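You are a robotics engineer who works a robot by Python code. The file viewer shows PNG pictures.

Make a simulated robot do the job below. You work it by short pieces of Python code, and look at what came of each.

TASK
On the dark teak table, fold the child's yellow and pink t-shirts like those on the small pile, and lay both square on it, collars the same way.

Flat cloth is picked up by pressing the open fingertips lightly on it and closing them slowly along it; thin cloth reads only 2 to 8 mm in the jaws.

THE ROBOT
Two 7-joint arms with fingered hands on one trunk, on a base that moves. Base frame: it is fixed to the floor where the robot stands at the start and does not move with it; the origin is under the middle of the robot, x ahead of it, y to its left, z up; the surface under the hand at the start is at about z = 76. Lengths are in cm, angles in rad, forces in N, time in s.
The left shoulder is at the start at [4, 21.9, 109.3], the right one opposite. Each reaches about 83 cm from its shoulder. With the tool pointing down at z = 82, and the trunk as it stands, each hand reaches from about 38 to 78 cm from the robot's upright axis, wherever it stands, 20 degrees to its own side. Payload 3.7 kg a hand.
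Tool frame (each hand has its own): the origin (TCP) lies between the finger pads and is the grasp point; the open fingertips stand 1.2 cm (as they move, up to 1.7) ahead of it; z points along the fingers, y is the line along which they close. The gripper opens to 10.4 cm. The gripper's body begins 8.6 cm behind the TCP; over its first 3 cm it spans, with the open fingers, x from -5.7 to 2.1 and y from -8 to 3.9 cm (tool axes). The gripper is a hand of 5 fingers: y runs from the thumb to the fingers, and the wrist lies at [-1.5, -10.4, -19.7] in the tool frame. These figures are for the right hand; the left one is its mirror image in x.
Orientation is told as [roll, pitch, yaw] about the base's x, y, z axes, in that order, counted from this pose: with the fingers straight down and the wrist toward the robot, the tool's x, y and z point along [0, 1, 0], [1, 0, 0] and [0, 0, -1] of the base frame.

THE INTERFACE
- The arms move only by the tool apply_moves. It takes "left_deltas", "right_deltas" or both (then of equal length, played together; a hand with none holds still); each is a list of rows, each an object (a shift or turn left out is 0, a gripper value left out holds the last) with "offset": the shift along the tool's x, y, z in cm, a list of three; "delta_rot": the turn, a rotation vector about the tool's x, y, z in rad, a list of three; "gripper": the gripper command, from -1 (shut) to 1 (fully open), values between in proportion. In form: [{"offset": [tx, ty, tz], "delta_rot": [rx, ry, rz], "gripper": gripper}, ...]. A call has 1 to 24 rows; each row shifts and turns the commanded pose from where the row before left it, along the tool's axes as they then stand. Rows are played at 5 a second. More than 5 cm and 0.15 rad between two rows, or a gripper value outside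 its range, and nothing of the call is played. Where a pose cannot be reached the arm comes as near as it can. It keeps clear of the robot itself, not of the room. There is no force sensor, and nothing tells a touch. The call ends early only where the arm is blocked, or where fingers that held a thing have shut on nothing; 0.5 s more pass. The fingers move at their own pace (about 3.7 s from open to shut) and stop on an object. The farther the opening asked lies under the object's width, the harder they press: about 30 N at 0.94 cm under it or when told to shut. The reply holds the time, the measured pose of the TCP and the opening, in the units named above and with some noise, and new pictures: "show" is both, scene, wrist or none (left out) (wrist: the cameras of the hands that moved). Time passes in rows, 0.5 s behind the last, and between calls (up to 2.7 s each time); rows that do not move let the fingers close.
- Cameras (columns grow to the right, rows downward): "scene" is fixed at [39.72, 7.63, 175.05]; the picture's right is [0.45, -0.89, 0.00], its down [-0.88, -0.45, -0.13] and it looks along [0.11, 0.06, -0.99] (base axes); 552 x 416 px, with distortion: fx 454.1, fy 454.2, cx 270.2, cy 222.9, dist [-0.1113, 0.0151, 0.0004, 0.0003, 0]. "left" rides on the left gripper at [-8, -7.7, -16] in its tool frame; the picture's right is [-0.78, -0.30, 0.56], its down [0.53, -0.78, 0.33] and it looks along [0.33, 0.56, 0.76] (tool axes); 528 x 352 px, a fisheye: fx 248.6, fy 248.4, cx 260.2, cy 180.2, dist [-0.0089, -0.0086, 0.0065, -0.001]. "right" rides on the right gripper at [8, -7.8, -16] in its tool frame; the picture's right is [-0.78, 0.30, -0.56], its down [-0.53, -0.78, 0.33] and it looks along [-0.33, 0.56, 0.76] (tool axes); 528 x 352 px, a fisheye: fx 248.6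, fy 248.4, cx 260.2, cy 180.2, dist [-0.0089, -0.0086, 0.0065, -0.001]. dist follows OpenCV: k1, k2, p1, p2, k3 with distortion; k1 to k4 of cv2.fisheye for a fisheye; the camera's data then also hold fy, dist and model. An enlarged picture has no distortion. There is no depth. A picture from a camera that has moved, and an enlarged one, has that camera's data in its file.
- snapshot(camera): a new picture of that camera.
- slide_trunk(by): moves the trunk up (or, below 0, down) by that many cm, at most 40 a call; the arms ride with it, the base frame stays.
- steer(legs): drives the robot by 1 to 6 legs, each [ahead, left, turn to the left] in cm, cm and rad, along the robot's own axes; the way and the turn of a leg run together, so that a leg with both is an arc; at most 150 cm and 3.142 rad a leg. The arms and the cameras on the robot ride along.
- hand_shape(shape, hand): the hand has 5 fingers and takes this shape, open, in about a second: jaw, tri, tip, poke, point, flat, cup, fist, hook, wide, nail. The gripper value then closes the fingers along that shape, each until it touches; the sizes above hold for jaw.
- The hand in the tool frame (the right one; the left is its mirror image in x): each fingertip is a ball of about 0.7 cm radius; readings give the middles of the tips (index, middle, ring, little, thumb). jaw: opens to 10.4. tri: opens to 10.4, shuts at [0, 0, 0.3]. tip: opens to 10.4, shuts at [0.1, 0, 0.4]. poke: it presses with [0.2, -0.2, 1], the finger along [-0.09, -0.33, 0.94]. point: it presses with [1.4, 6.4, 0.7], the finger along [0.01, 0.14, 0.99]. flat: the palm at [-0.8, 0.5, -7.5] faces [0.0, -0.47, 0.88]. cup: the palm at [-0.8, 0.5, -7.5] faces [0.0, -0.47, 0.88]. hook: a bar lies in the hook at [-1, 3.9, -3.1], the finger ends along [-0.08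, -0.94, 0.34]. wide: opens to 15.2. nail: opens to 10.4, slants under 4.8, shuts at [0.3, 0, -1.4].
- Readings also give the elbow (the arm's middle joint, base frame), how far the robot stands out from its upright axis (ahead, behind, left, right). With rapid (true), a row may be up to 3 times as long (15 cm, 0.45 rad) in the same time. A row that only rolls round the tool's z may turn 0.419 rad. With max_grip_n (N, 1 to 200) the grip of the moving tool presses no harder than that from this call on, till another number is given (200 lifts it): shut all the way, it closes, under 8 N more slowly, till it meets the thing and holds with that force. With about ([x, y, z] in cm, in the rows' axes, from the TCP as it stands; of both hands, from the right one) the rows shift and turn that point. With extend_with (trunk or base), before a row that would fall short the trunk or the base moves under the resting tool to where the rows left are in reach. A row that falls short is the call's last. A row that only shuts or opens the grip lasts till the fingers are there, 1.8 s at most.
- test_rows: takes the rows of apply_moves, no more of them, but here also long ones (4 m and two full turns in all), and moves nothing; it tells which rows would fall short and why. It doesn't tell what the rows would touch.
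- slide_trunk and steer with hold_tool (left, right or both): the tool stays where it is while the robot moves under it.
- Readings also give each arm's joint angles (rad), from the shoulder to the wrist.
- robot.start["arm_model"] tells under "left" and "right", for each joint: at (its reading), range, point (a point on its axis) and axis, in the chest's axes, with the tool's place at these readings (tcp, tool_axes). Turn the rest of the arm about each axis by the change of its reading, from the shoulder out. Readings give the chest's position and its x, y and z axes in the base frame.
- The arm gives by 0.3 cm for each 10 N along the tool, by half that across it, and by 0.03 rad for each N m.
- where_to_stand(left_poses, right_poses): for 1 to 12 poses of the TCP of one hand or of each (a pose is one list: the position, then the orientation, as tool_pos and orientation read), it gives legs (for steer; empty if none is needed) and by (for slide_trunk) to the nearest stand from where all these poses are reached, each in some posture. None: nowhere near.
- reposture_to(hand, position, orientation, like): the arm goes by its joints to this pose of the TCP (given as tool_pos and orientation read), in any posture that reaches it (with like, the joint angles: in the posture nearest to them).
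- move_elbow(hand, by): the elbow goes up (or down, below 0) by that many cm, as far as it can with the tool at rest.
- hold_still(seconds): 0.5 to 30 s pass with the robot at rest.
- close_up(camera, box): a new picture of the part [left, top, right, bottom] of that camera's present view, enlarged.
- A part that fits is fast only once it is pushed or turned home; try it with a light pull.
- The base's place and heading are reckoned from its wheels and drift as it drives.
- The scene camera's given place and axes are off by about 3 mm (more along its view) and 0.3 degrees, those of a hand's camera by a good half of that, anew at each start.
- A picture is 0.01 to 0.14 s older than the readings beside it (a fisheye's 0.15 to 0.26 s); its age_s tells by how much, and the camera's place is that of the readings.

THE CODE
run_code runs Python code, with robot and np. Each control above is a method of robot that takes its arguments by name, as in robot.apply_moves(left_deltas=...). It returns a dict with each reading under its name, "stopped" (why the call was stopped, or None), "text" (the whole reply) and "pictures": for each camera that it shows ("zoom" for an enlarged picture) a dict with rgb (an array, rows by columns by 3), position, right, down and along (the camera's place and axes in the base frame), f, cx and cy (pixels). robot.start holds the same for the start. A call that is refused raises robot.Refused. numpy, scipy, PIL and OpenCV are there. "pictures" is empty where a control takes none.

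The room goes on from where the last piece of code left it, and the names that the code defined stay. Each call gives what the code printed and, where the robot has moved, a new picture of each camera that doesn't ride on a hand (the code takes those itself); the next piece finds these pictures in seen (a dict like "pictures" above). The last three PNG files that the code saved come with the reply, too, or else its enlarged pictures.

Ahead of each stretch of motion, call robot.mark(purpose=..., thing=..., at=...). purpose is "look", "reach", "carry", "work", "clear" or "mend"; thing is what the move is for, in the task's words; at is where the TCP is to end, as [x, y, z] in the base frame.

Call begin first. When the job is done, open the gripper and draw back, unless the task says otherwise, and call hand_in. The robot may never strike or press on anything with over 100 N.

Request:
begin()

```text
The code runs in /workdir/runs/start0.
t: 0.0
left_tool_pos: [30.94, 38.44, 105.32]
left_orientation: [0.004, -0.007, 0.003]
left_finger_gap: 10.36
left_shape: jaw
left_fingertips: [[-0.59, 5.78, 0.26], [1.07, 5.94, 0.39], [2.81, 6.06, 0.05], [4.41, 5.76, -1.9], [-0.01, -5.89, 0.25]]
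left_joint angles: [0.939, 2.059, -0.48, 2.293, 1.834, -1.159, 0.482]
left_elbow: [-6.31, 50.4, 119.02]
right_tool_pos: [42.7, 3.43, 106.69]
right_orientation: [-0.004, -0.005, 0.002]
right_finger_gap: 10.37
right_shape: jaw
right_fingertips: [[0.59, 5.8, 0.32], [-1.12, 5.85, 0.41], [-2.82, 5.92, 0.04], [-4.31, 5.66, -1.95], [0.06, -5.97, 0.21]]
right_joint angles: [2.007, 0.236, -1.452, 1.824, -1.758, 1.688, -1.578]
right_elbow: [32.31, -27.41, 122.7]
trunk travel left (down, up): [-33.0, 14.1]
robot x, y, heading: [0.12, -0.38, -0.004]
stands out: [50.0, 38.0, 58.0, 33.0]
chest position: [0.05, 0.21, 109.22]
chest axes: [[1.0, 0.0, -0.0004], [0.0, 1.0, -0.0018], [0.0004, 0.0018, 1.0]]
at 0 s; pictures: scene
```

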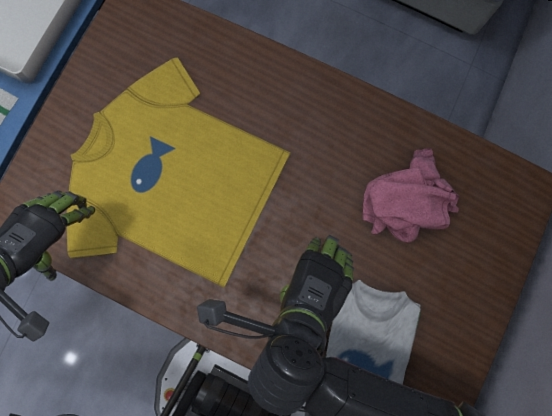

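```python
import numpy as np, cv2
from PIL import Image
print(robot.start.keys())
print(robot.start['arm_model'])
s=robot.snapshot(camera='scene')
print(s['text'])
print({k:v for k,v in s['pictures']['scene'].items() if k!='rgb'})
Image.fromarray(s['pictures']['scene']['rgb']).resize((1104,832),Image.LANCZOS).save('scene.png')
l=robot.snapshot(camera='left'); r=robot.snapshot(camera='right')
Image.fromarray(l['pictures']['left']['rgb']).resize((1056,704),Image.LANCZOS).save('l.png')
Image.fromarray(r['pictures']['right']['rgb']).resize((1056,704),Image.LANCZOS).save('r.png')
```

```text
dict_keys(['stopped', 'text', 't', 'left_tool_pos', 'left_orientation', 'left_finger_gap', 'left_shape', 'left_fingertips', 'left_joint angles', 'left_elbow', 'right_tool_pos', 'right_orientation', 'right_finger_gap', 'right_shape', 'right_fingertips', 'right_joint angles', 'right_elbow', 'trunk travel left (down, up)', 'robot x, y, heading', 'stands out', 'chest position', 'chest axes', 'pictures', 'arm_model'])
{'left': {'at': [0.93916, 2.05914, -0.48014, 2.29424, 1.83469, -1.15855, 0.48258], 'range': [[-1.15192, 2.96706], [-0.40143, 2.56563], [-2.56563, 2.56563], [0.03491, 2.51327], [-2.86234, 2.86234], [-2.00713, 2.00713], [-3.00197, 3.00197]], 'point': [[3.96, 14.86, 0.09], [3.96, 21.71, 0.1], [0.35, 30.11, 2.75], [-6.35, 50.14, 9.88], [2.55, 47.79, 12.55], [20.27, 39.38, 15.98], [23.61, 39.42, 11.61]], 'axis': [[0.0, -1.0, -0.0018], [0.5901, -0.0015, 0.8073], [0.3787, -0.8826, -0.2785], [0.3598, 0.4176, -0.8343], [-0.8899, 0.4225, -0.1723], [-0.3647, -0.8855, -0.2878], [-0.6077, -0.0079, 0.7941]], 'slides': [False, False, False, False, False, False, False], 'tcp': [30.86, 38.06, -3.68], 'tool_axes': [[-0.0043, 1.0, 0.0066], [1.0, 0.0043, 0.0074], [0.0074, 0.0066, -1.0]]}, 'right':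 {'at': [2.00643, 0.2351, -1.45142, 1.82369, -1.75737, 1.68756, -1.57848], 'range': [[-1.15192, 2.96706], [-0.40143, 2.56563], [-2.56563, 2.56563], [0.03491, 2.51327], [-2.86234, 2.86234], [-2.00713, 2.00713], [-3.00197, 3.00197]], 'point': [[3.96, -15.26, 0.03], [3.96, -22.11, 0.02], [12.35, -24.34, 3.92], [32.24, -27.59, 13.45], [33.4, -18.26, 15.27], [32.08, 1.51, 17.22], [35.41, 1.52, 12.85]], 'axis': [[0.0, -1.0, -0.0018], [0.4223, 0.0017, -0.9065], [0.8815, -0.2336, 0.4102], [-0.4444, -0.1175, 0.8881], [-0.0664, 0.993, 0.0981], [-0.7954, 0.0067, -0.6061], [0.6061, 0.0019, -0.7954]], 'slides': [False, False, False, False, False, False, False], 'tcp': [42.63, 3.05, -2.45], 'tool_axes': [[-0.0019, 1.0, 0.0009], [1.0, 0.0019, 0.0054], [0.0054, 0.0009, -1.0]]}}
taken
{'position': array([ 39.72,   7.63, 175.05]), 'right': array([ 0.4538, -0.8911,  0.    ]), 'down': array([-0.8841, -0.4503, -0.1253]), 'along': array([ 0.1116,  0.0569, -0.9921]), 'f': 454.1, 'cx': 270.2, 'cy': 222.9, 'fy': 454.2, 'dist': array([-0.1113,  0.0151,  0.0004,  0.0003,  0.    ]), 'model': 'radial', 'age_s': 0.066}
at 0 s; pictures: scene.png, l.png, r.png
```

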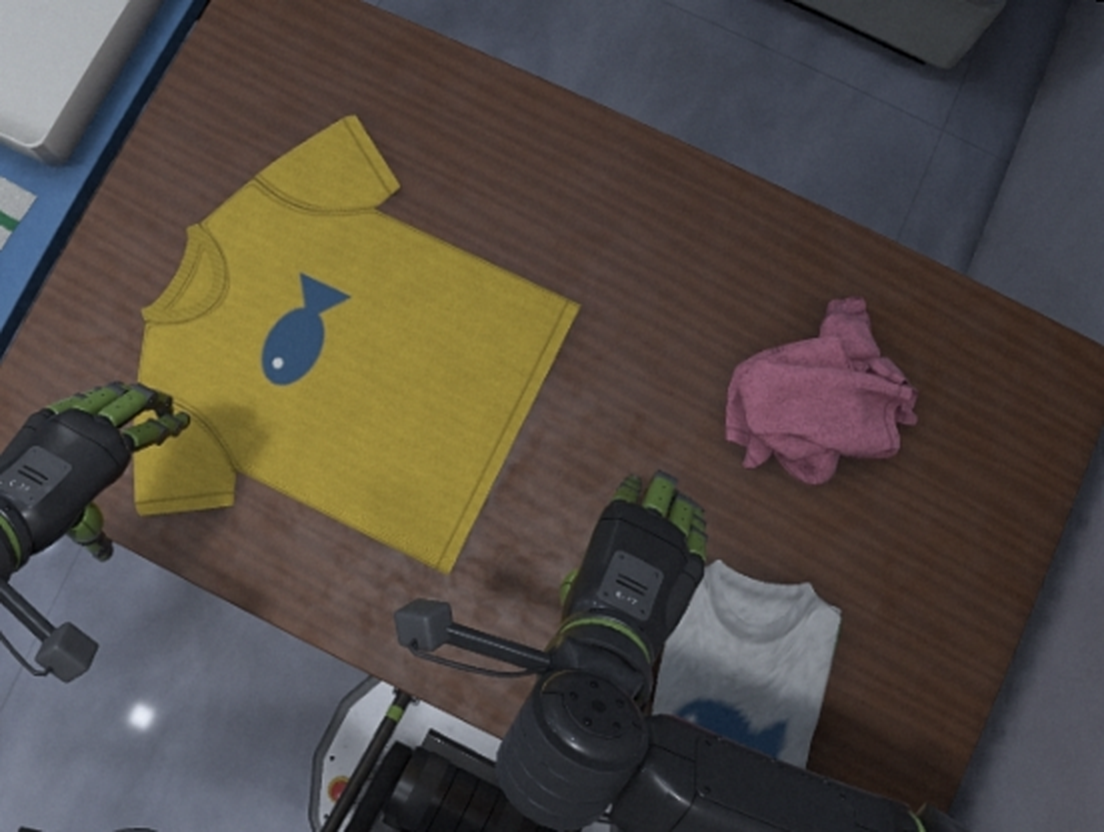

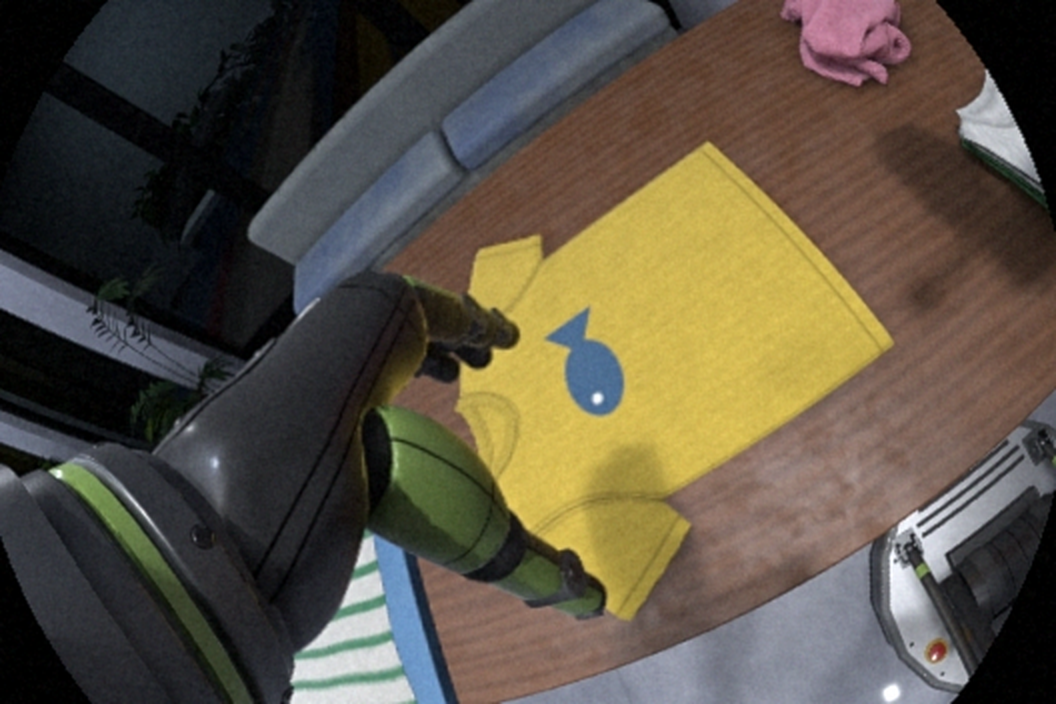

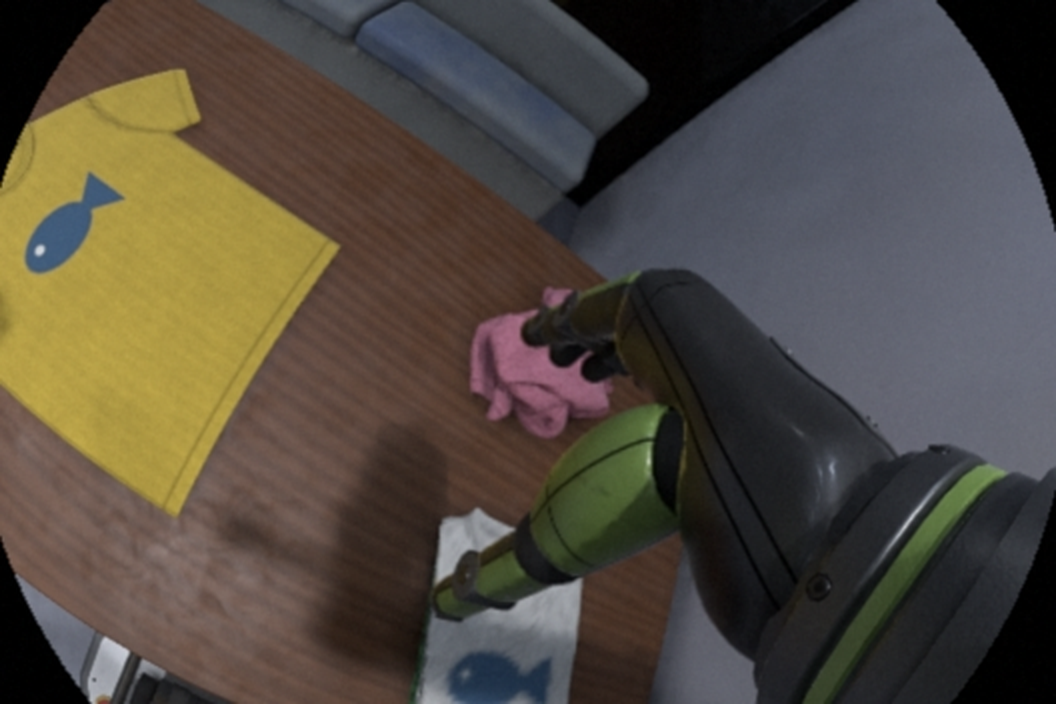

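```python
def proj(p,P):
    P=np.asarray(P,float); d=P-p['position']
    x=d@p['right']; y=d@p['down']; z=d@p['along']
    z=np.where(z<1e-3,1e-3,z)
    a=x/z;b=y/z
    dist=p.get('dist'); model=p.get('model')
    fy=p.get('fy',p['f'])
    if dist is None: pass
    elif model=='radial':
        k1,k2,p1,p2,k3=dist; r2=a*a+b*b
        rad=1+k1*r2+k2*r2**2+k3*r2**3
        a,b=a*rad+2*p1*a*b+p2*(r2+2*a*a), b*rad+p1*(r2+2*b*b)+2*p2*a*b
    else:
        r=np.sqrt(a*a+b*b)+1e-9; th=np.arctan(r)
        td=th*(1+dist[0]*th**2+dist[1]*th**4+dist[2]*th**6+dist[3]*th**8)
        a,b=a*td/r,b*td/r
    return np.stack([p['f']*a+p['cx'],fy*b+p['cy']],-1)
def ray(p,uv):
    K=np.array([[p['f'],0,p['cx']],[0,p.get('fy',p['f']),p['cy']],[0,0,1]])
    pt=np.array(uv,float).reshape(-1,1,2)
    dist=p.get('dist')
    if dist is None: n=cv2.undistortPoints(pt,K,None)
    elif p.get('model')=='radial': n=cv2.undistortPoints(pt,K,np.array(dist))
    else: n=cv2.fisheye.undistortPoints(pt,K,np.array(dist))
    n=n.reshape(-1,2)
    d=n[:,:1]*p['right']+n[:,1:]*p['down']+p['along']
    return d/np.linalg.norm(d,axis=1,keepdims=True)
def onz(p,uv,z=76):
    d=ray(p,uv); t=(z-p['position'][2])/d[:,2]
    return p['position']+d*t[:,None]
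def topview(p,xr=(15,100),yr=(-60,70),z=76,s=8,grid=10,name=None,gain=1.0):
    xs=xr[1]-(np.arange(int((xr[1]-xr[0])*s))+.5)/s; ys=yr[1]-(np.arange(int((yr[1]-yr[0])*s))+.5)/s
    X,Y=np.meshgrid(xs,ys,indexing='ij')
    uv=proj(p,np.stack([X,Y,np.full_like(X,z)],-1)).astype(np.float32)
    im=cv2.remap(p['rgb'],uv[...,0],uv[...,1],cv2.INTER_CUBIC)
    im=np.clip(im.astype(float)*gain,0,255).astype(np.uint8)
    raw=im.copy()
    if grid:
        ov=im.copy()
        for x in range(int(np.ceil(xr[0]/grid)*grid),int(xr[1])+1,grid):
            r=int((xr[1]-x)*s); cv2.line(ov,(0,r),(im.shape[1],r),(255,255,255),1)
        for y in range(int(np.ceil(yr[0]/grid)*grid),int(yr[1])+1,grid):
            c=int((yr[1]-y)*s); cv2.line(ov,(c,0),(c,im.shape[0]),(255,255,255),1)
        im=cv2.addWeighted(ov,.25,im,.75,0)
        for x in range(int(np.ceil(xr[0]/grid)*grid),int(xr[1])+1,grid):
            r=int((xr[1]-x)*s); cv2.putText(im,str(x),(2,r-2),0,.45,(0,255,255),1)
        for y in range(int(np.ceil(yr[0]/grid)*grid),int(yr[1])+1,grid):
            c=int((yr[1]-y)*s); cv2.putText(im,str(y),(c+2,12),0,.45,(0,255,255),1)
    if name: Image.fromarray(im).save(name)
    return raw
P0=s['pictures']['scene']; L0=l['pictures']['left']; R0=r['pictures']['right']
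topview(P0,name='top.png',gain=1.3)
z=robot.close_up(camera='scene',box=[310,260,450,400]); Image.fromarray(z['pictures']['zoom']['rgb']).save('z1.png'); print(z['pictures']['zoom']['rgb'].shape, {k:v for k,v in z['pictures']['zoom'].items() if k!='rgb'})
z=robot.close_up(camera='scene',box=[350,135,470,255]); Image.fromarray(z['pictures']['zoom']['rgb']).save('z2.png')
```

```text
(417, 552, 3) {'position': array([ 39.72,   7.63, 175.05]), 'right': array([ 0.4538, -0.8911,  0.    ]), 'down': array([-0.8841, -0.4503, -0.1253]), 'along': array([ 0.1116,  0.0569, -0.9921]), 'f': 1295.7, 'cx': -46.6, 'cy': -106.1, 'age_s': 0.066}
at 0 s; pictures: top.png, z1.png, z2.png
```

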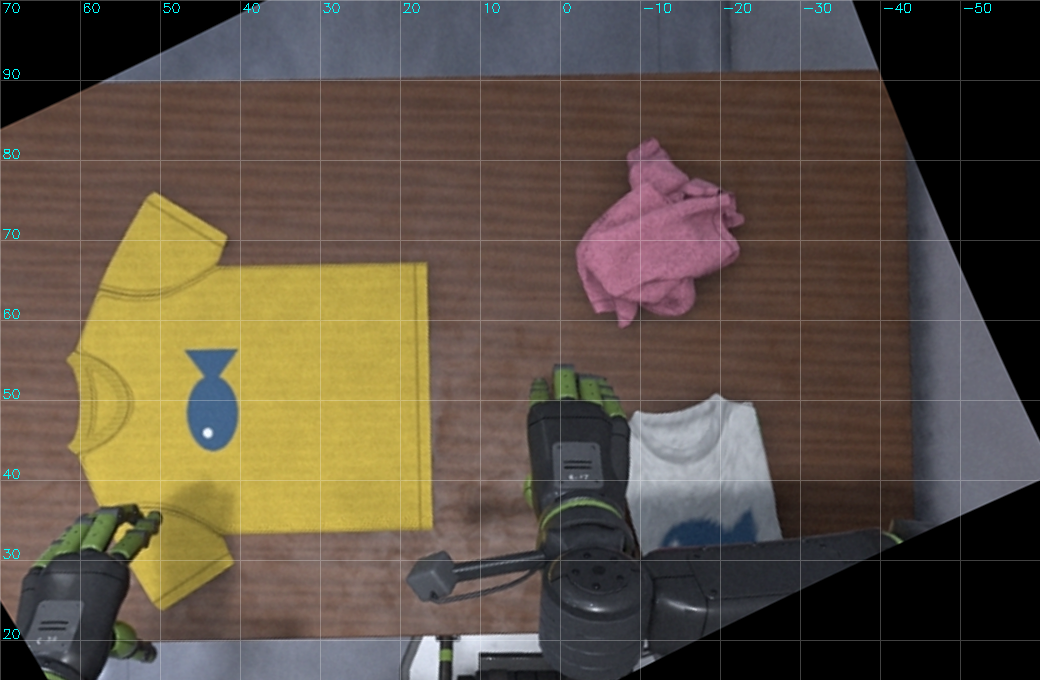

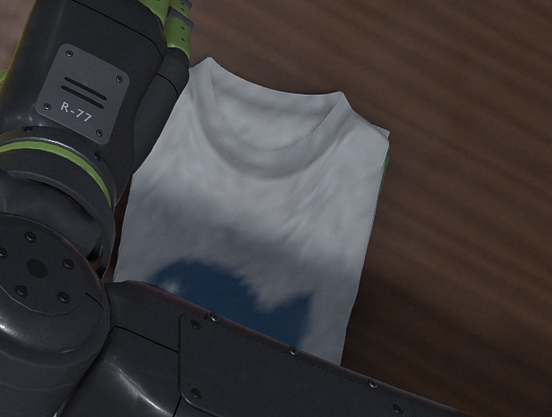

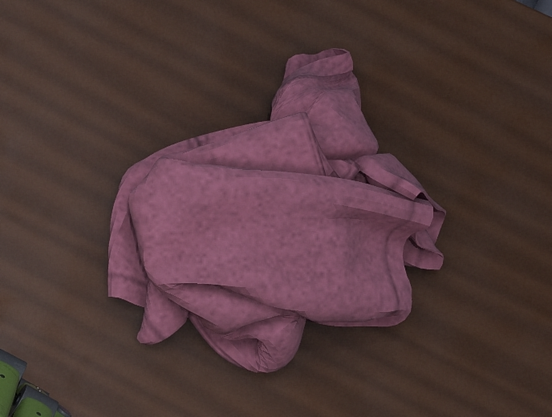

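```python
z=robot.close_up(camera='right',box=[180,240,330,352]); Image.fromarray(z['pictures']['zoom']['rgb']).resize((1056,704),Image.LANCZOS).save('z1.png')
z=robot.close_up(camera='left',box=[438,20,528,120]); Image.fromarray(z['pictures']['zoom']['rgb']).resize((1056,704),Image.LANCZOS).save('z2.png')
topview(R0,name='top.png',gain=1.1)
```

```text
at 0 s; pictures: z1.png, z2.png, top.png
```

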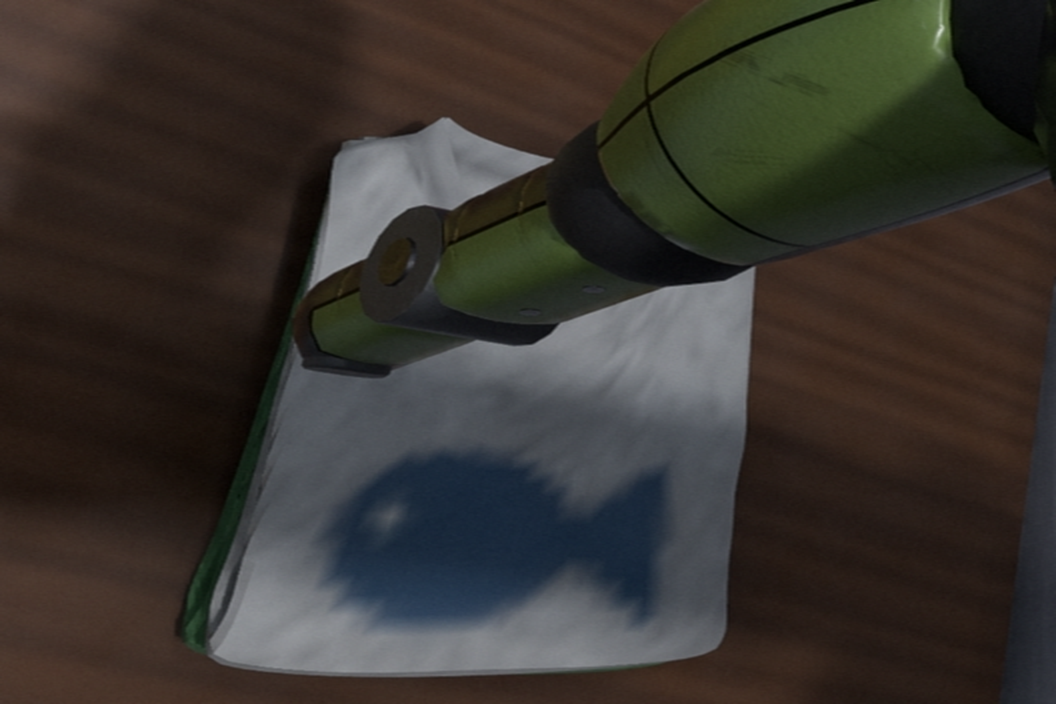

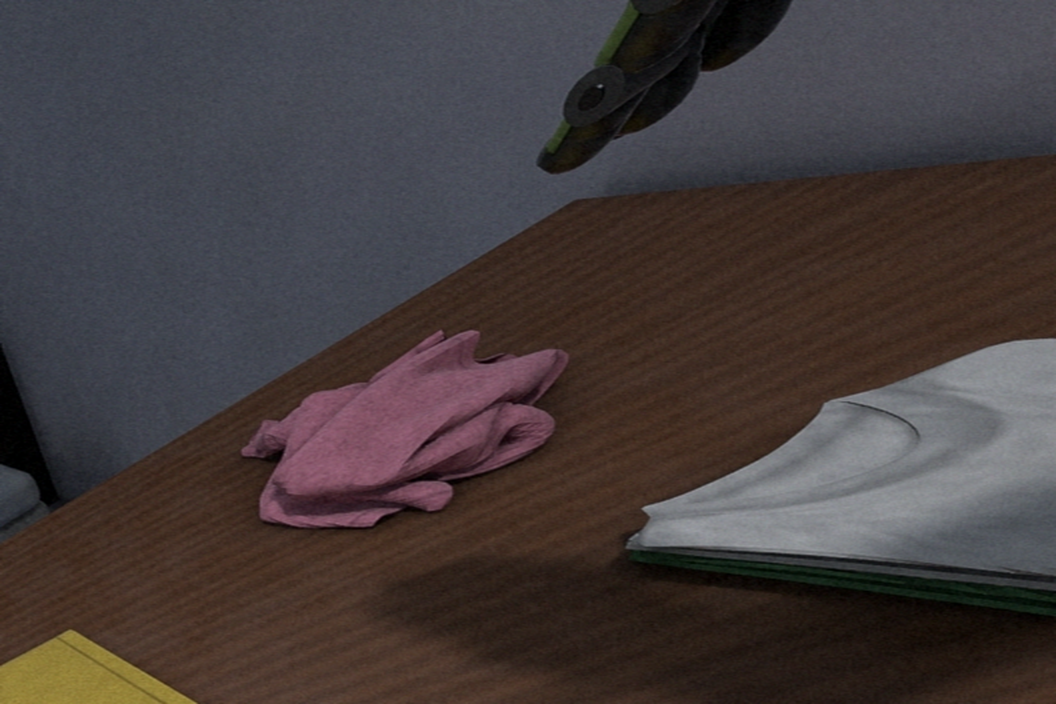

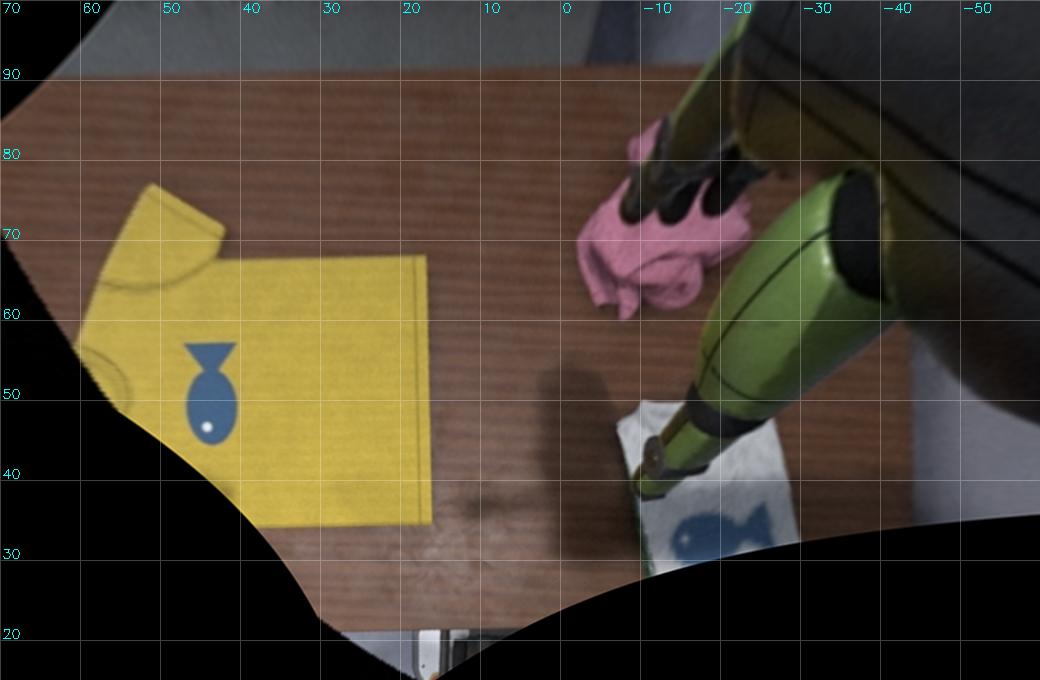

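```python
def zoom(cam,box,name=None,gain=1.0,scale=2):
    z=robot.close_up(camera=cam,box=box)['pictures']['zoom']
    if name:
        im=np.clip(z['rgb'].astype(float)*gain,0,255).astype(np.uint8)
        Image.fromarray(im).resize((int(im.shape[1]*scale),int(im.shape[0]*scale)),Image.LANCZOS).save(name)
    return z
def tri(obs):
    A=np.zeros((3,3));b=np.zeros(3)
    ds=[]
    for p,uv in obs:
        d=ray(p,uv)[0]; M=np.eye(3)-np.outer(d,d); A+=M; b+=M@p['position']; ds.append((M,p['position']))
    X=np.linalg.solve(A,b)
    return X,[round(float(np.linalg.norm(M@(X-c))),2) for M,c in ds]
pts={'hemfar':[(580,306),(709,142),(341,245)],'hemnear':[(448,573),(894,345),(177,518)],'eye':[(277.5,363),(597.5,398.5),(39.5,250.5)],'slvfar':[(400,186),(542,235),(201,120)],'tail':[(351,296),(588,307),(125,198)]}
for k,v in pts.items():
    v=[((a+.5)/2-.5,(b+.5)/2-.5) for a,b in v]
    print(k,tri([(P0,v[0]),(L0,v[1]),(R0,v[2])]),tri([(L0,v[1]),(R0,v[2])]))
zoom('scene',[55,95,135,175],'z1.png',1.3)
zoom('left',[380,120,460,190],'z2.png')
zoom('left',[215,170,305,250],'z3.png')
```

```text
hemfar (array([66.70595377, 16.51743792, 77.60018848]), [0.13, 0.18, 0.28]) (array([67.19467297, 16.49785923, 77.10420272]), [0.19, 0.19])
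hemnear (array([34.25009775, 15.87957129, 76.85063651]), [0.24, 0.03, 0.26]) (array([34.4222133 , 15.80272097, 76.40317591]), [0.09, 0.09])
eye (array([46.02195586, 43.32300528, 77.38469836]), [0.31, 0.08, 0.3]) (array([46.41674087, 43.56447111, 76.71833396]), [0.03, 0.03])
slvfar (array([70.04679613, 40.77869731, 77.77823501]), [0.22, 0.03, 0.23]) (array([70.55117689, 40.89808299, 77.29318806]), [0.01, 0.01])
tail (array([56.3594914 , 39.76127672, 77.41022515]), [0.21, 0.18, 0.26]) (array([56.92835568, 40.05318868, 76.67075695]), [0.08, 0.08])
at 0 s; pictures: z1.png, z2.png, z3.png
```

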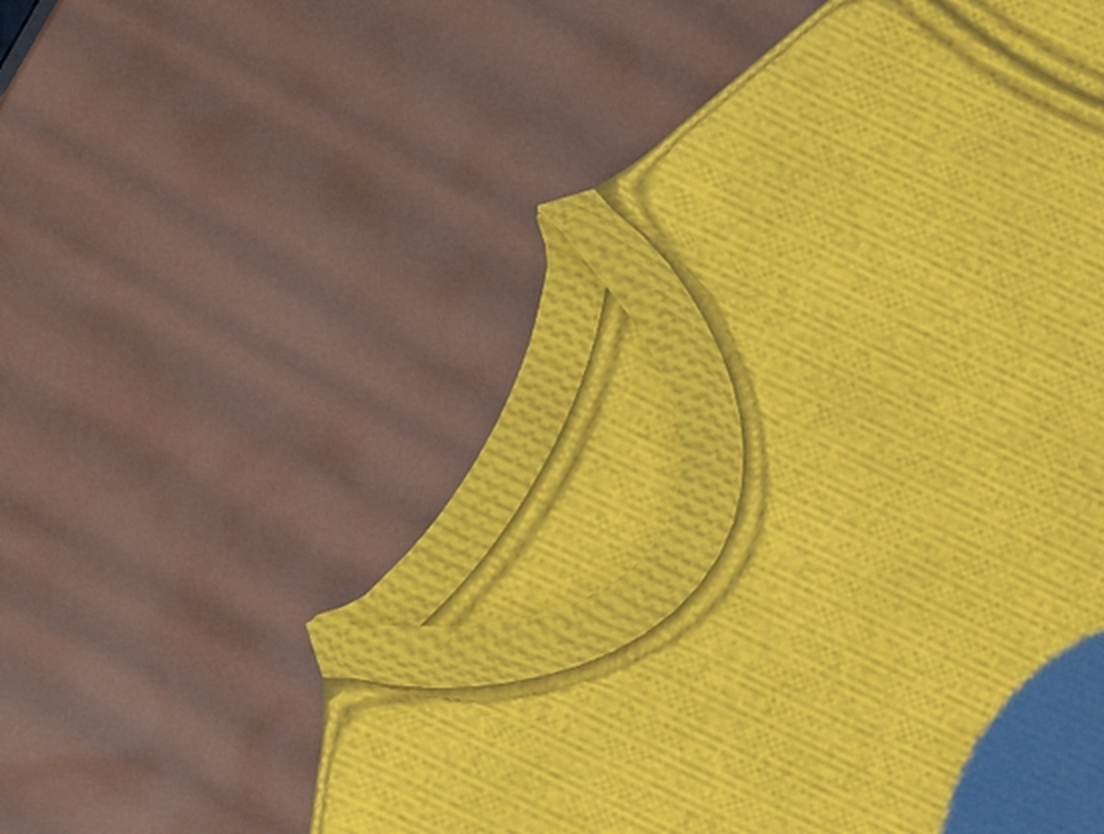

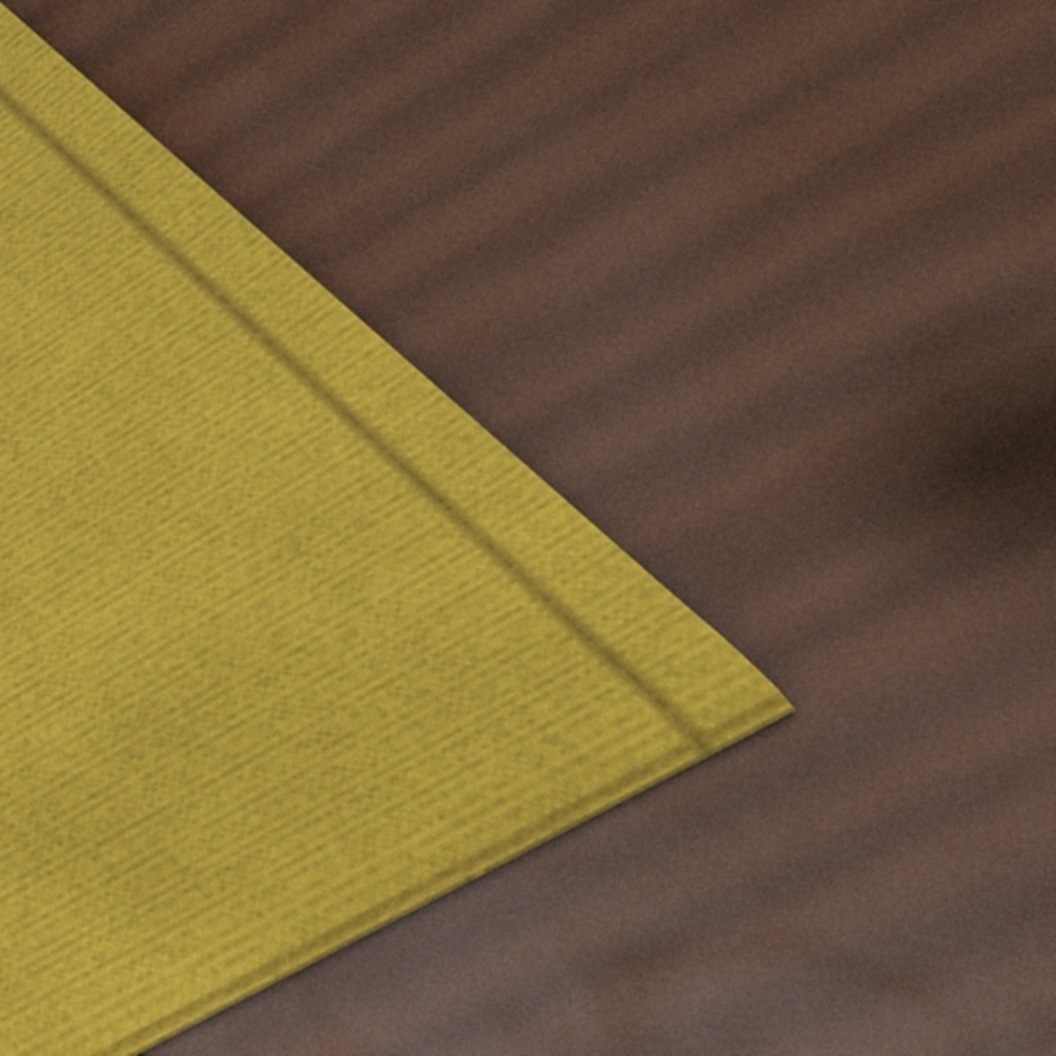

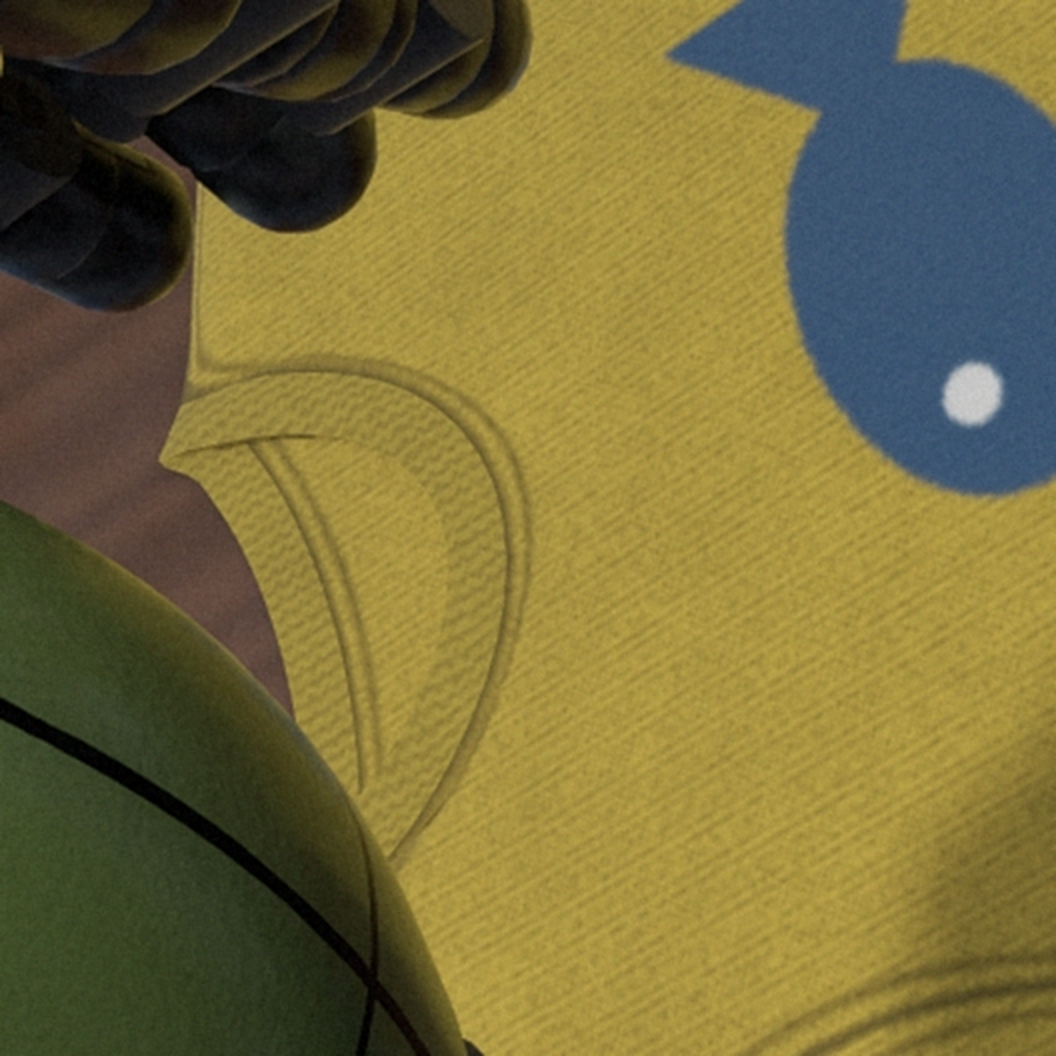

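```python
from scipy.spatial.transform import Rotation as Rot, Slerp
from scipy.optimize import least_squares
RB=np.array([[0,1,0],[1,0,0],[0,0,-1.]]).T
def Rrpy(o): return Rot.from_euler('xyz',o).as_matrix()@RB
def rpy(R): return Rot.from_matrix(R@RB.T).as_euler('xyz')
def RR(yaw=0,pitch=0,roll=0): return Rrpy(np.radians([roll,pitch,yaw]))   # pitch<0: fingers point ahead
AM=robot.start['arm_model']
def rodr(a,t):
    K=np.array([[0,-a[2],a[1]],[a[2],0,-a[0]],[-a[1],a[0],0]]); return np.eye(3)+np.sin(t)*K+(1-np.cos(t))*K@K
AMn={h:dict(at=np.array(m['at']),pt=np.array(m['point']),ax=np.array(m['axis'])/np.linalg.norm(m['axis'],axis=1,keepdims=True),tcp=np.array(m['tcp']),R=np.array(m['tool_axes']).T,rg=np.array(m['range'])) for h,m in AM.items()}
def fk(h,q):
    m=AMn[h]; R=np.eye(3); t=np.zeros(3); pts=[]
    for i in range(7):
        pts.append(R@m['pt'][i]+t)
        Ri=rodr(m['ax'][i],q[i]-m['at'][i]); ti=m['pt'][i]-Ri@m['pt'][i]
        t=R@ti+t; R=R@Ri
    return R@m['tcp']+t,R@m['R'],np.array(pts)
def ik(h,p,R,base=(0,0,0),cz=109.2,q0=None,w=0.02):
    m=AMn[h]; Rb=rodr([0,0,1],np.radians(base[2])); c=np.array([base[0],base[1],cz])
    pc=Rb.T@(np.array(p)-c); Rc=Rb.T@R
    if q0 is None: q0=m['at']
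    def f(q):
        a,b,_=fk(h,q); return np.r_[a-pc,20*Rot.from_matrix(b@Rc.T).as_rotvec(),w*(q-q0)]
    s=least_squares(f,np.clip(q0,m['rg'][:,0]+.06,m['rg'][:,1]-.06),bounds=(m['rg'][:,0]+.05,m['rg'][:,1]-.05),max_nfev=60)
    e=np.linalg.norm(f(s.x)[:6]); pts=fk(h,s.x)[2]@Rb.T+c
    return s.x,e,pts
np.set_printoptions(precision=2,suppress=True,linewidth=160)
for base in [(0,0,0),(0,15,0),(0,25,0),(-8,20,0)]:
  print('base',base)
  for h,p in [('right',(43,23,78)),('left',(55,23,78)),('right',(43,44,78)),('left',(55,44,78)),('right',(43,4,78)),('left',(55,4,78))]:
    out=[]
    for sg in (-1,1):
        q=None
        for yaw in range(0,181,15):
            q,e,pts=ik(h,p,RR(sg*yaw),base,q0=q,cz=105)
            if e<.3: out.append(sg*yaw)
    print(h,p,sorted(set(out)))
```

```text
base (0, 0, 0)
right (43, 23, 78) [15, 30, 45, 60]
left (55, 23, 78) [-150, -135, -120, -105, -90, -75, -60, -45, -30, -15, 0, 15, 30, 45, 60, 75, 90, 105, 120, 135, 150]
right (43, 44, 78) []
left (55, 44, 78) [-75, -60, -45, -30, -15, 0, 15, 30, 45, 60, 75, 90, 105, 120, 135]
right (43, 4, 78) [-180, -165, -150, -135, -120, -105, -90, -75, -60, -45, -30, -15, 0, 15, 30, 45, 60]
left (55, 4, 78) [-135, -120, -105, -90, -75, -60, -45, -30, -15, 0, 15, 30, 45, 60, 75, 90, 105]
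base (0, 15, 0)
right (43, 23, 78) [-180, -165, -75, -60, -45, -30, -15, 0, 15, 30, 45, 60, 75]
left (55, 23, 78) [-135, -120, -105, -90, -75, -60, -45, -30, -15, 0, 15, 30, 45, 60, 75, 90, 105, 120]
right (43, 44, 78) [60]
left (55, 44, 78) [-135, -120, -105, -90, -75, -60, -45, -30, -15, 0, 15, 30, 45, 60, 75, 90, 105, 120, 135, 150, 165]
right (43, 4, 78) [-180, -165, -150, -135, -120, -105, -90, -75, -60, -45, -30, -15, 0, 15, 30, 45, 60]
left (55, 4, 78) [-105, -90, -75, -60, -45, -30, -15, 0, 15, 30]
base (0, 25, 0)
right (43, 23, 78) [-180, -165, -150, -135, -120, -105, -90, -75, -60, -45, -30, -15, 0, 15, 30, 45, 60]
left (55, 23, 78) [-120, -105, -90, -75, -60, -45, -30, -15, 0, 15, 30, 45, 60, 75]
right (43, 44, 78) [-15, 0, 15, 30, 45, 60, 75]
left (55, 44, 78) [-150, -135, -120, -105, -90, -75, -60, -45, -30, -15, 0, 15, 30, 45, 60, 75, 90, 105, 120, 135, 150]
right (43, 4, 78) [-180, -165, -150, -135, -120, -105, -90, -75, -60, -45, -30, -15, 0, 15, 30, 45]
left (55, 4, 78) [-75, -60, -45, -30, -15]
base (-8, 20, 0)
right (43, 23, 78) [-90, -75, -60, -45, -30, -15, 0, 15, 30, 45, 60]
left (55, 23, 78) [-90, -75, -60, -45, -30, -15, 0, 15, 30, 45, 60]
right (43, 44, 78) [30, 45, 60]
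left (55, 44, 78) [-75, -60, -45, -30, -15, 0, 15, 30, 45, 60, 75, 90, 105]
right (43, 4, 78) [-180, -165, -150, -135, -120, -105, -90, -75, -60, -45, -30, -15, 0, 15, 30, 45]
left (55, 4, 78) [-45, -30, -15]
at 0 s; pictures: none, as the robot has not moved
```

```python
def hitop(xr,yr,z=77,s=16,name='top.png',cam='scene',n=2,grid=5,gain=1.3,marks=None):
    base=robot.snapshot(camera=cam)['pictures'][cam]
    H,W=base['rgb'].shape[:2]
    xs=xr[1]-(np.arange(int((xr[1]-xr[0])*s))+.5)/s; ys=yr[1]-(np.arange(int((yr[1]-yr[0])*s))+.5)/s
    X,Y=np.meshgrid(xs,ys,indexing='ij'); P=np.stack([X,Y,np.full_like(X,z)],-1)
    uv=proj(base,P).astype(np.float32)
    im=cv2.remap(base['rgb'],uv[...,0],uv[...,1],cv2.INTER_CUBIC)
    for ii in np.array_split(np.arange(len(xs)),n):
        for jj in np.array_split(np.arange(len(ys)),n):
            sl=(slice(ii[0],ii[-1]+1),slice(jj[0],jj[-1]+1)); u=uv[sl].reshape(-1,2)
            box=[max(0,int(u[:,0].min())-2),max(0,int(u[:,1].min())-2),min(W,int(u[:,0].max())+3),min(H,int(u[:,1].max())+3)]
            if box[2]-box[0]<12 or box[3]-box[1]<12: continue
            try: zz=robot.close_up(camera=cam,box=box)['pictures']['zoom']
            except Exception as e: print(e); continue
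            w=proj(zz,P[sl]).astype(np.float32); h2,w2=zz['rgb'].shape[:2]
            t=cv2.remap(zz['rgb'],w[...,0],w[...,1],cv2.INTER_LINEAR)
            ok=(w[...,0]>=0)&(w[...,0]<=w2-1)&(w[...,1]>=0)&(w[...,1]<=h2-1)
            im[sl][ok]=t[ok]
    raw=im.copy()
    im=np.clip(im.astype(float)*gain,0,255).astype(np.uint8)
    if grid:
        ov=im.copy()
        gx=range(int(np.ceil(xr[0]/grid)*grid),int(xr[1])+1,grid); gy=range(int(np.ceil(yr[0]/grid)*grid),int(yr[1])+1,grid)
        for x in gx: r=int((xr[1]-x)*s); cv2.line(ov,(0,r),(im.shape[1],r),(255,255,255),1)
        for y in gy: c=int((yr[1]-y)*s); cv2.line(ov,(c,0),(c,im.shape[0]),(255,255,255),1)
        im=cv2.addWeighted(ov,.22,im,.78,0)
        for x in gx: cv2.putText(im,str(x),(2,int((xr[1]-x)*s)-2),0,.45,(0,255,255),1)
        for y in gy: cv2.putText(im,str(y),(int((yr[1]-y)*s)+2,12),0,.45,(0,255,255),1)
    if marks is not None:
        for m in marks: cv2.circle(im,(int((yr[1]-m[1])*s),int((xr[1]-m[0])*s)),4,(255,0,0),-1)
    if name: Image.fromarray(im).save(name)
    return raw
Y0=hitop((20,80),(10,70),77,16,'top.png')
hitop((22,57),(-35,0),79,24,'top2.png',cam='right',n=2);
hitop((55,87),(-28,4),78,30,'top3.png',n=2,gain=1.6);
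```

```text
at 0 s; pictures: top.png, top2.png, top3.png
```

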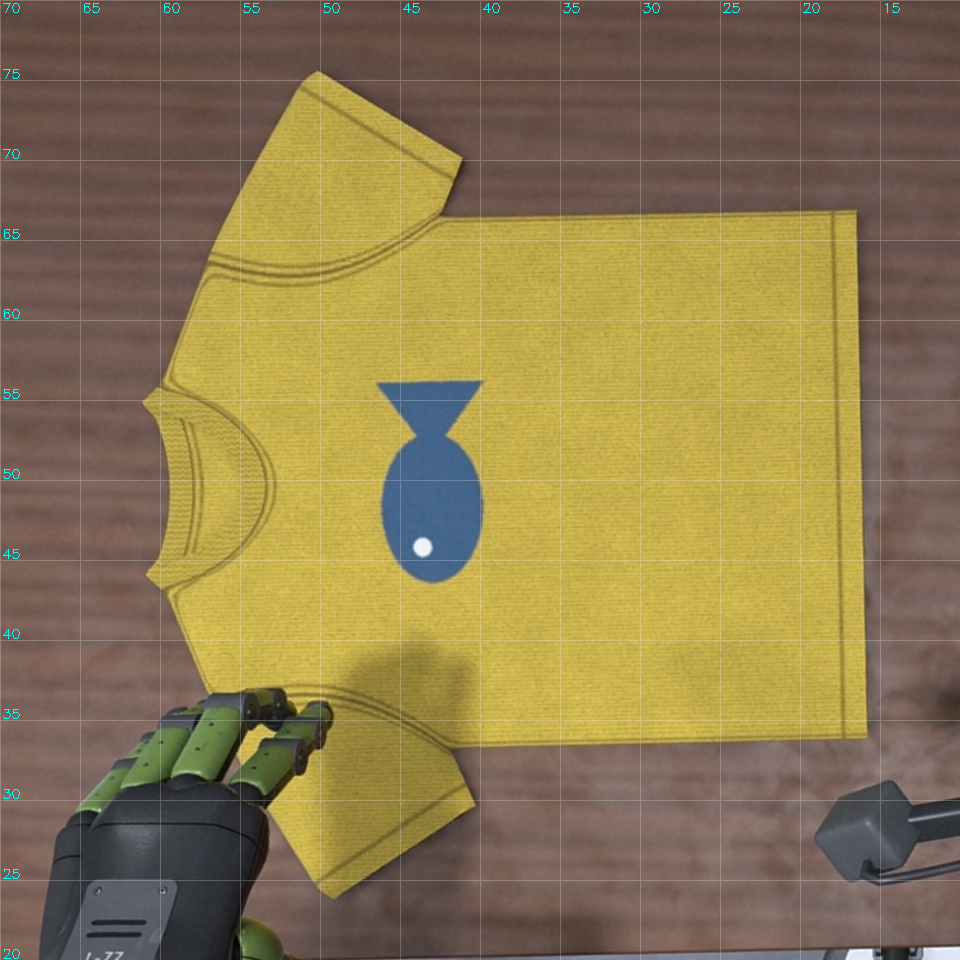

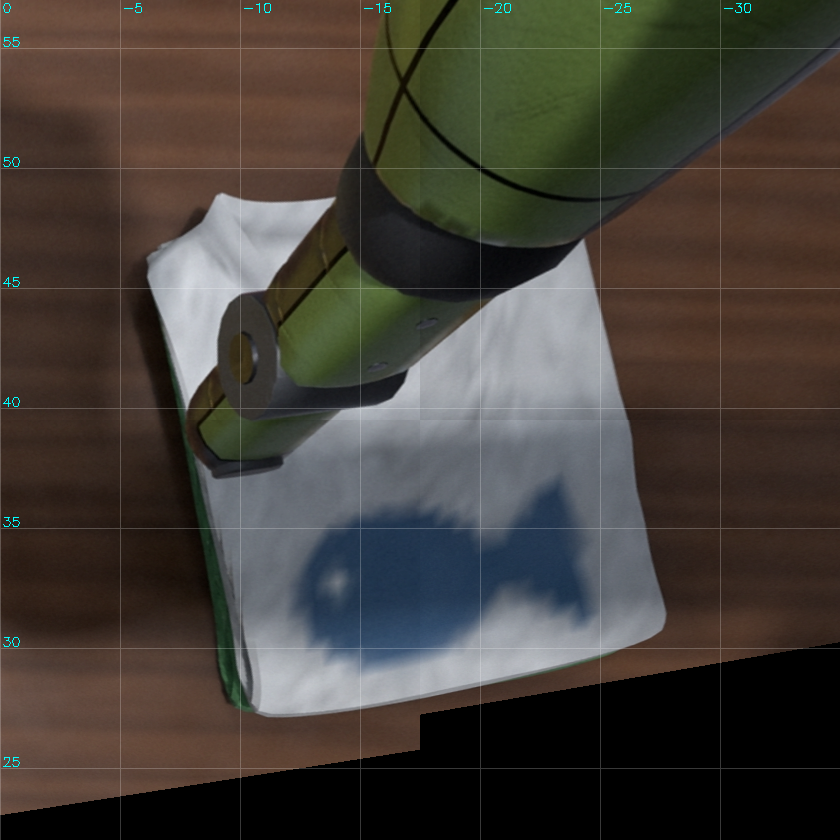

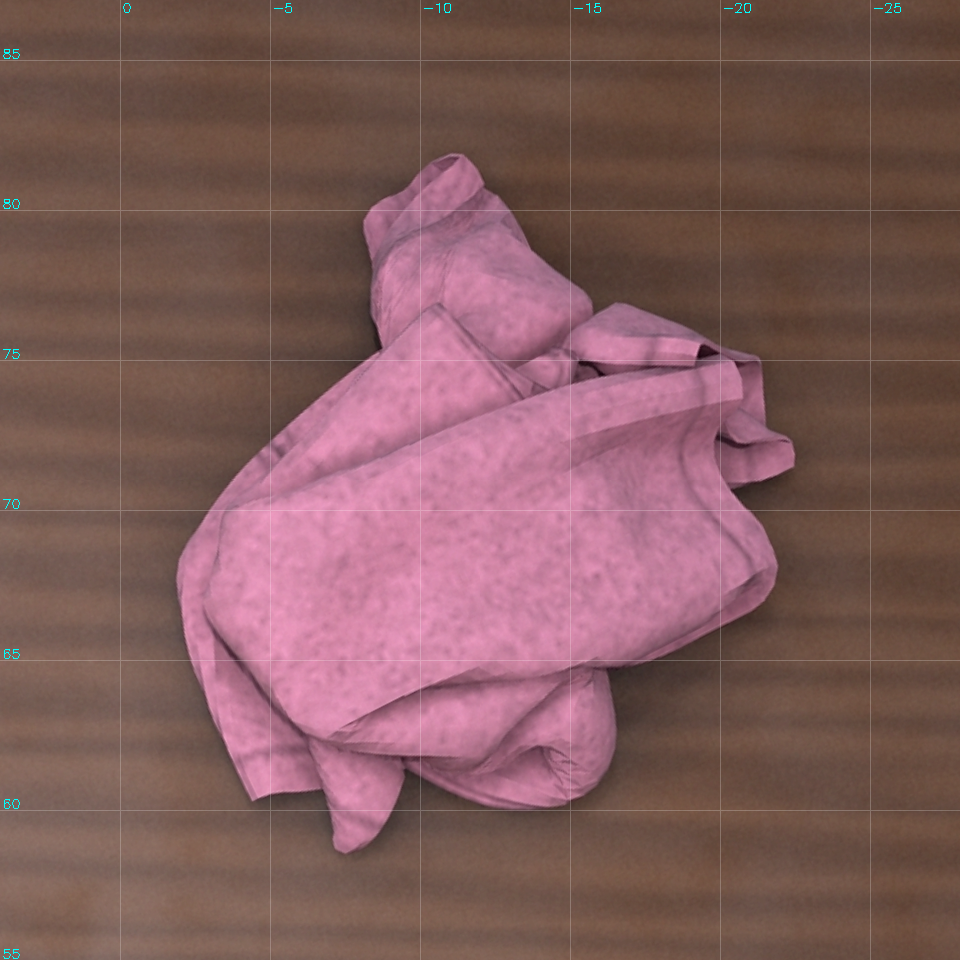

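```python
from scipy.interpolate import PchipInterpolator
last=robot.start
CMD={h:[np.array(last[h+'_tool_pos'],float),Rrpy(last[h+'_orientation']),10.4] for h in ('left','right')}
TIPS=[]
def g2v(g): return float(np.clip(g/5.2-1,-1,1))
def plan(wps,v=3.5,w=0.11,ease=True,nmin=2,start=None):
    """wps: {hand:[(pos,R,gap),...]} same count for both hands -> per-row poses along a smooth path"""
    st=start or CMD
    W={}
    for h,l in wps.items():
        cur=list(st[h]); L=[tuple(cur)]
        for p,R,g in l:
            cur=[cur[0] if p is None else np.array(p,float),cur[1] if R is None else R,cur[2] if g is None else g]; L.append(tuple(cur))
        W[h]=L
    k=len(next(iter(W.values())))
    seg=np.array([max(max(np.linalg.norm(L[i+1][0]-L[i][0])/v,Rot.from_matrix(L[i+1][1]@L[i][1].T).magnitude()/w) for L in W.values()) for i in range(k-1)])
    T=np.r_[0,np.cumsum(np.maximum(seg,.3))]
    n=max(nmin,int(np.ceil(T[-1]*(1.15 if ease else 1))))
    while True:
        u=np.linspace(0,1,n+1)
        if ease and n>3:
            vel=np.minimum(1,np.minimum(np.arange(n)+.8,n-np.arange(n)-.2)/2.2); u=np.r_[0,np.cumsum(vel)]/vel.sum()
        t=np.clip(u*T[-1],0,T[-1]); out={}; ok=True
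        for h,L in W.items():
            P=PchipInterpolator(T,np.array([a[0] for a in L]))(t)
            Rs=Slerp(T,Rot.from_matrix(np.array([a[1] for a in L])))(t)
            G=np.interp(t,T,[a[2] for a in L])
            if np.linalg.norm(np.diff(P,axis=0),axis=1).max()>4.9 or (Rs[1:]*Rs[:-1].inv()).magnitude().max()>.147: ok=False
            out[h]=[(P[i],Rs[i].as_matrix(),G[i]) for i in range(1,n+1)]
        if ok: return out
        n+=1
def torows(h,poses,st=None):
    p,R,g=(st or CMD)[h]; rows=[]
    for p2,R2,g2 in poses:
        rows.append(dict(offset=[float(a) for a in R.T@(p2-p)],delta_rot=[float(a) for a in Rot.from_matrix(R.T@R2).as_rotvec()],gripper=g2v(g2)))
        p,R=p2,R2
    return rows
def report(res,hs=('left','right')):
    for h in hs:
        p=np.array(res[h+'_tool_pos']); R=Rrpy(res[h+'_orientation'])
        print(h,'pos',p,'err',p-CMD[h][0],'rpy',np.degrees(res[h+'_orientation']).round(1),'aerr %.3f'%Rot.from_matrix(R@CMD[h][1].T).magnitude(),'gap',res[h+'_finger_gap'],'q',np.array(res[h+'_joint angles']))
    print('t',res['t'],'stopped',res['stopped'],'chest',res['chest position'],'base',res['robot x, y, heading'])
def play(pl,show=None,quiet=False,**kw):
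    global last
    n=len(next(iter(pl.values()))); k=int(np.ceil(n/24)); idx=np.array_split(np.arange(n),k)
    for c,ii in enumerate(idx):
        args={h+'_deltas':torows(h,[pl[h][i] for i in ii]) for h in pl}
        if show and c==k-1: args['show']=show
        last=robot.apply_moves(**args,**kw)
        for h in pl:
            CMD[h]=list(pl[h][ii[-1]]); TIPS.append((h,last[h+'_shape'],last[h+'_finger_gap'],last[h+'_fingertips']))
        bad=[h for h in pl if np.linalg.norm(np.array(last[h+'_tool_pos'])-CMD[h][0])>1.5]
        if last['stopped'] or bad:
            print('!!',last['text']); report(last,pl.keys()); raise RuntimeError('stopped or short')
    if not quiet: report(last,pl.keys())
    return last
def test(pl,st=None):
    st=dict(st or CMD)
    n=len(next(iter(pl.values()))); ii=np.unique(np.linspace(0,n-1,min(n,24)).round().astype(int))
    r=robot.test_rows(**{h+'_deltas':torows(h,[pl[h][i] for i in ii],st) for h in pl}); print(n,'rows;',r['text'])
def cat(*pls): return {h:sum([p[h] for p in pls],[]) for h in pls[0]}
def endof(pl): 
    d=dict(CMD); d.update({h:list(pl[h][-1]) for h in pl}); return d
pl=plan({'left':[((54,54,91),RR(1),5),((58.2,56.9,82),RR(1),4.2)],'right':[((56.5,16,91),RR(1),5),((59,18.3,82),RR(1),4.2)]})
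test(pl)
p2=plan({'left':[((58.2,56.9,78),RR(1),0),((64,52,100),RR(1,-15),0),((72,46,116),RR(1,-30),0),((60,45,100),RR(1,-30),0),((39,44,79),RR(1,-30),0)],
'right':[((59,18.3,78),RR(1),0),((64.8,13.4,100),RR(1,-15),0),((72.8,7.4,116),RR(1,-30),0),((60.8,6.4,100),RR(1,-30),0),((39.8,5.4,79),RR(1,-30),0)]},start=endof(pl))
test(cat(pl,p2))
```

```text
14 rows; every row is in reach
left fingertips at the last pose, as now bent (base frame): [[64.0, 56.4, 81.8], [64.0, 58.1, 81.7], [64.1, 59.8, 82.1], [63.8, 61.2, 84.0], [52.2, 56.7, 81.9]]
right fingertips at the last pose, as now bent (base frame): [[64.8, 18.9, 81.8], [64.9, 17.2, 81.7], [64.9, 15.5, 82.1], [64.7, 14.0, 84.0], [53.1, 18.1, 81.9]]
46 rows; every row is in reach
left fingertips at the last pose, as now bent (base frame): [[44.1, 43.4, 81.8], [44.2, 45.1, 81.7], [44.1, 46.8, 82.1], [42.8, 48.3, 83.6], [33.9, 43.8, 76.0]]
right fingertips at the last pose, as now bent (base frame): [[44.9, 6.1, 81.7], [45.1, 4.4, 81.7], [44.9, 2.6, 82.0], [43.8, 1.1, 83.5], [34.8, 5.3, 75.9]]
at 0 s; pictures: scene
```

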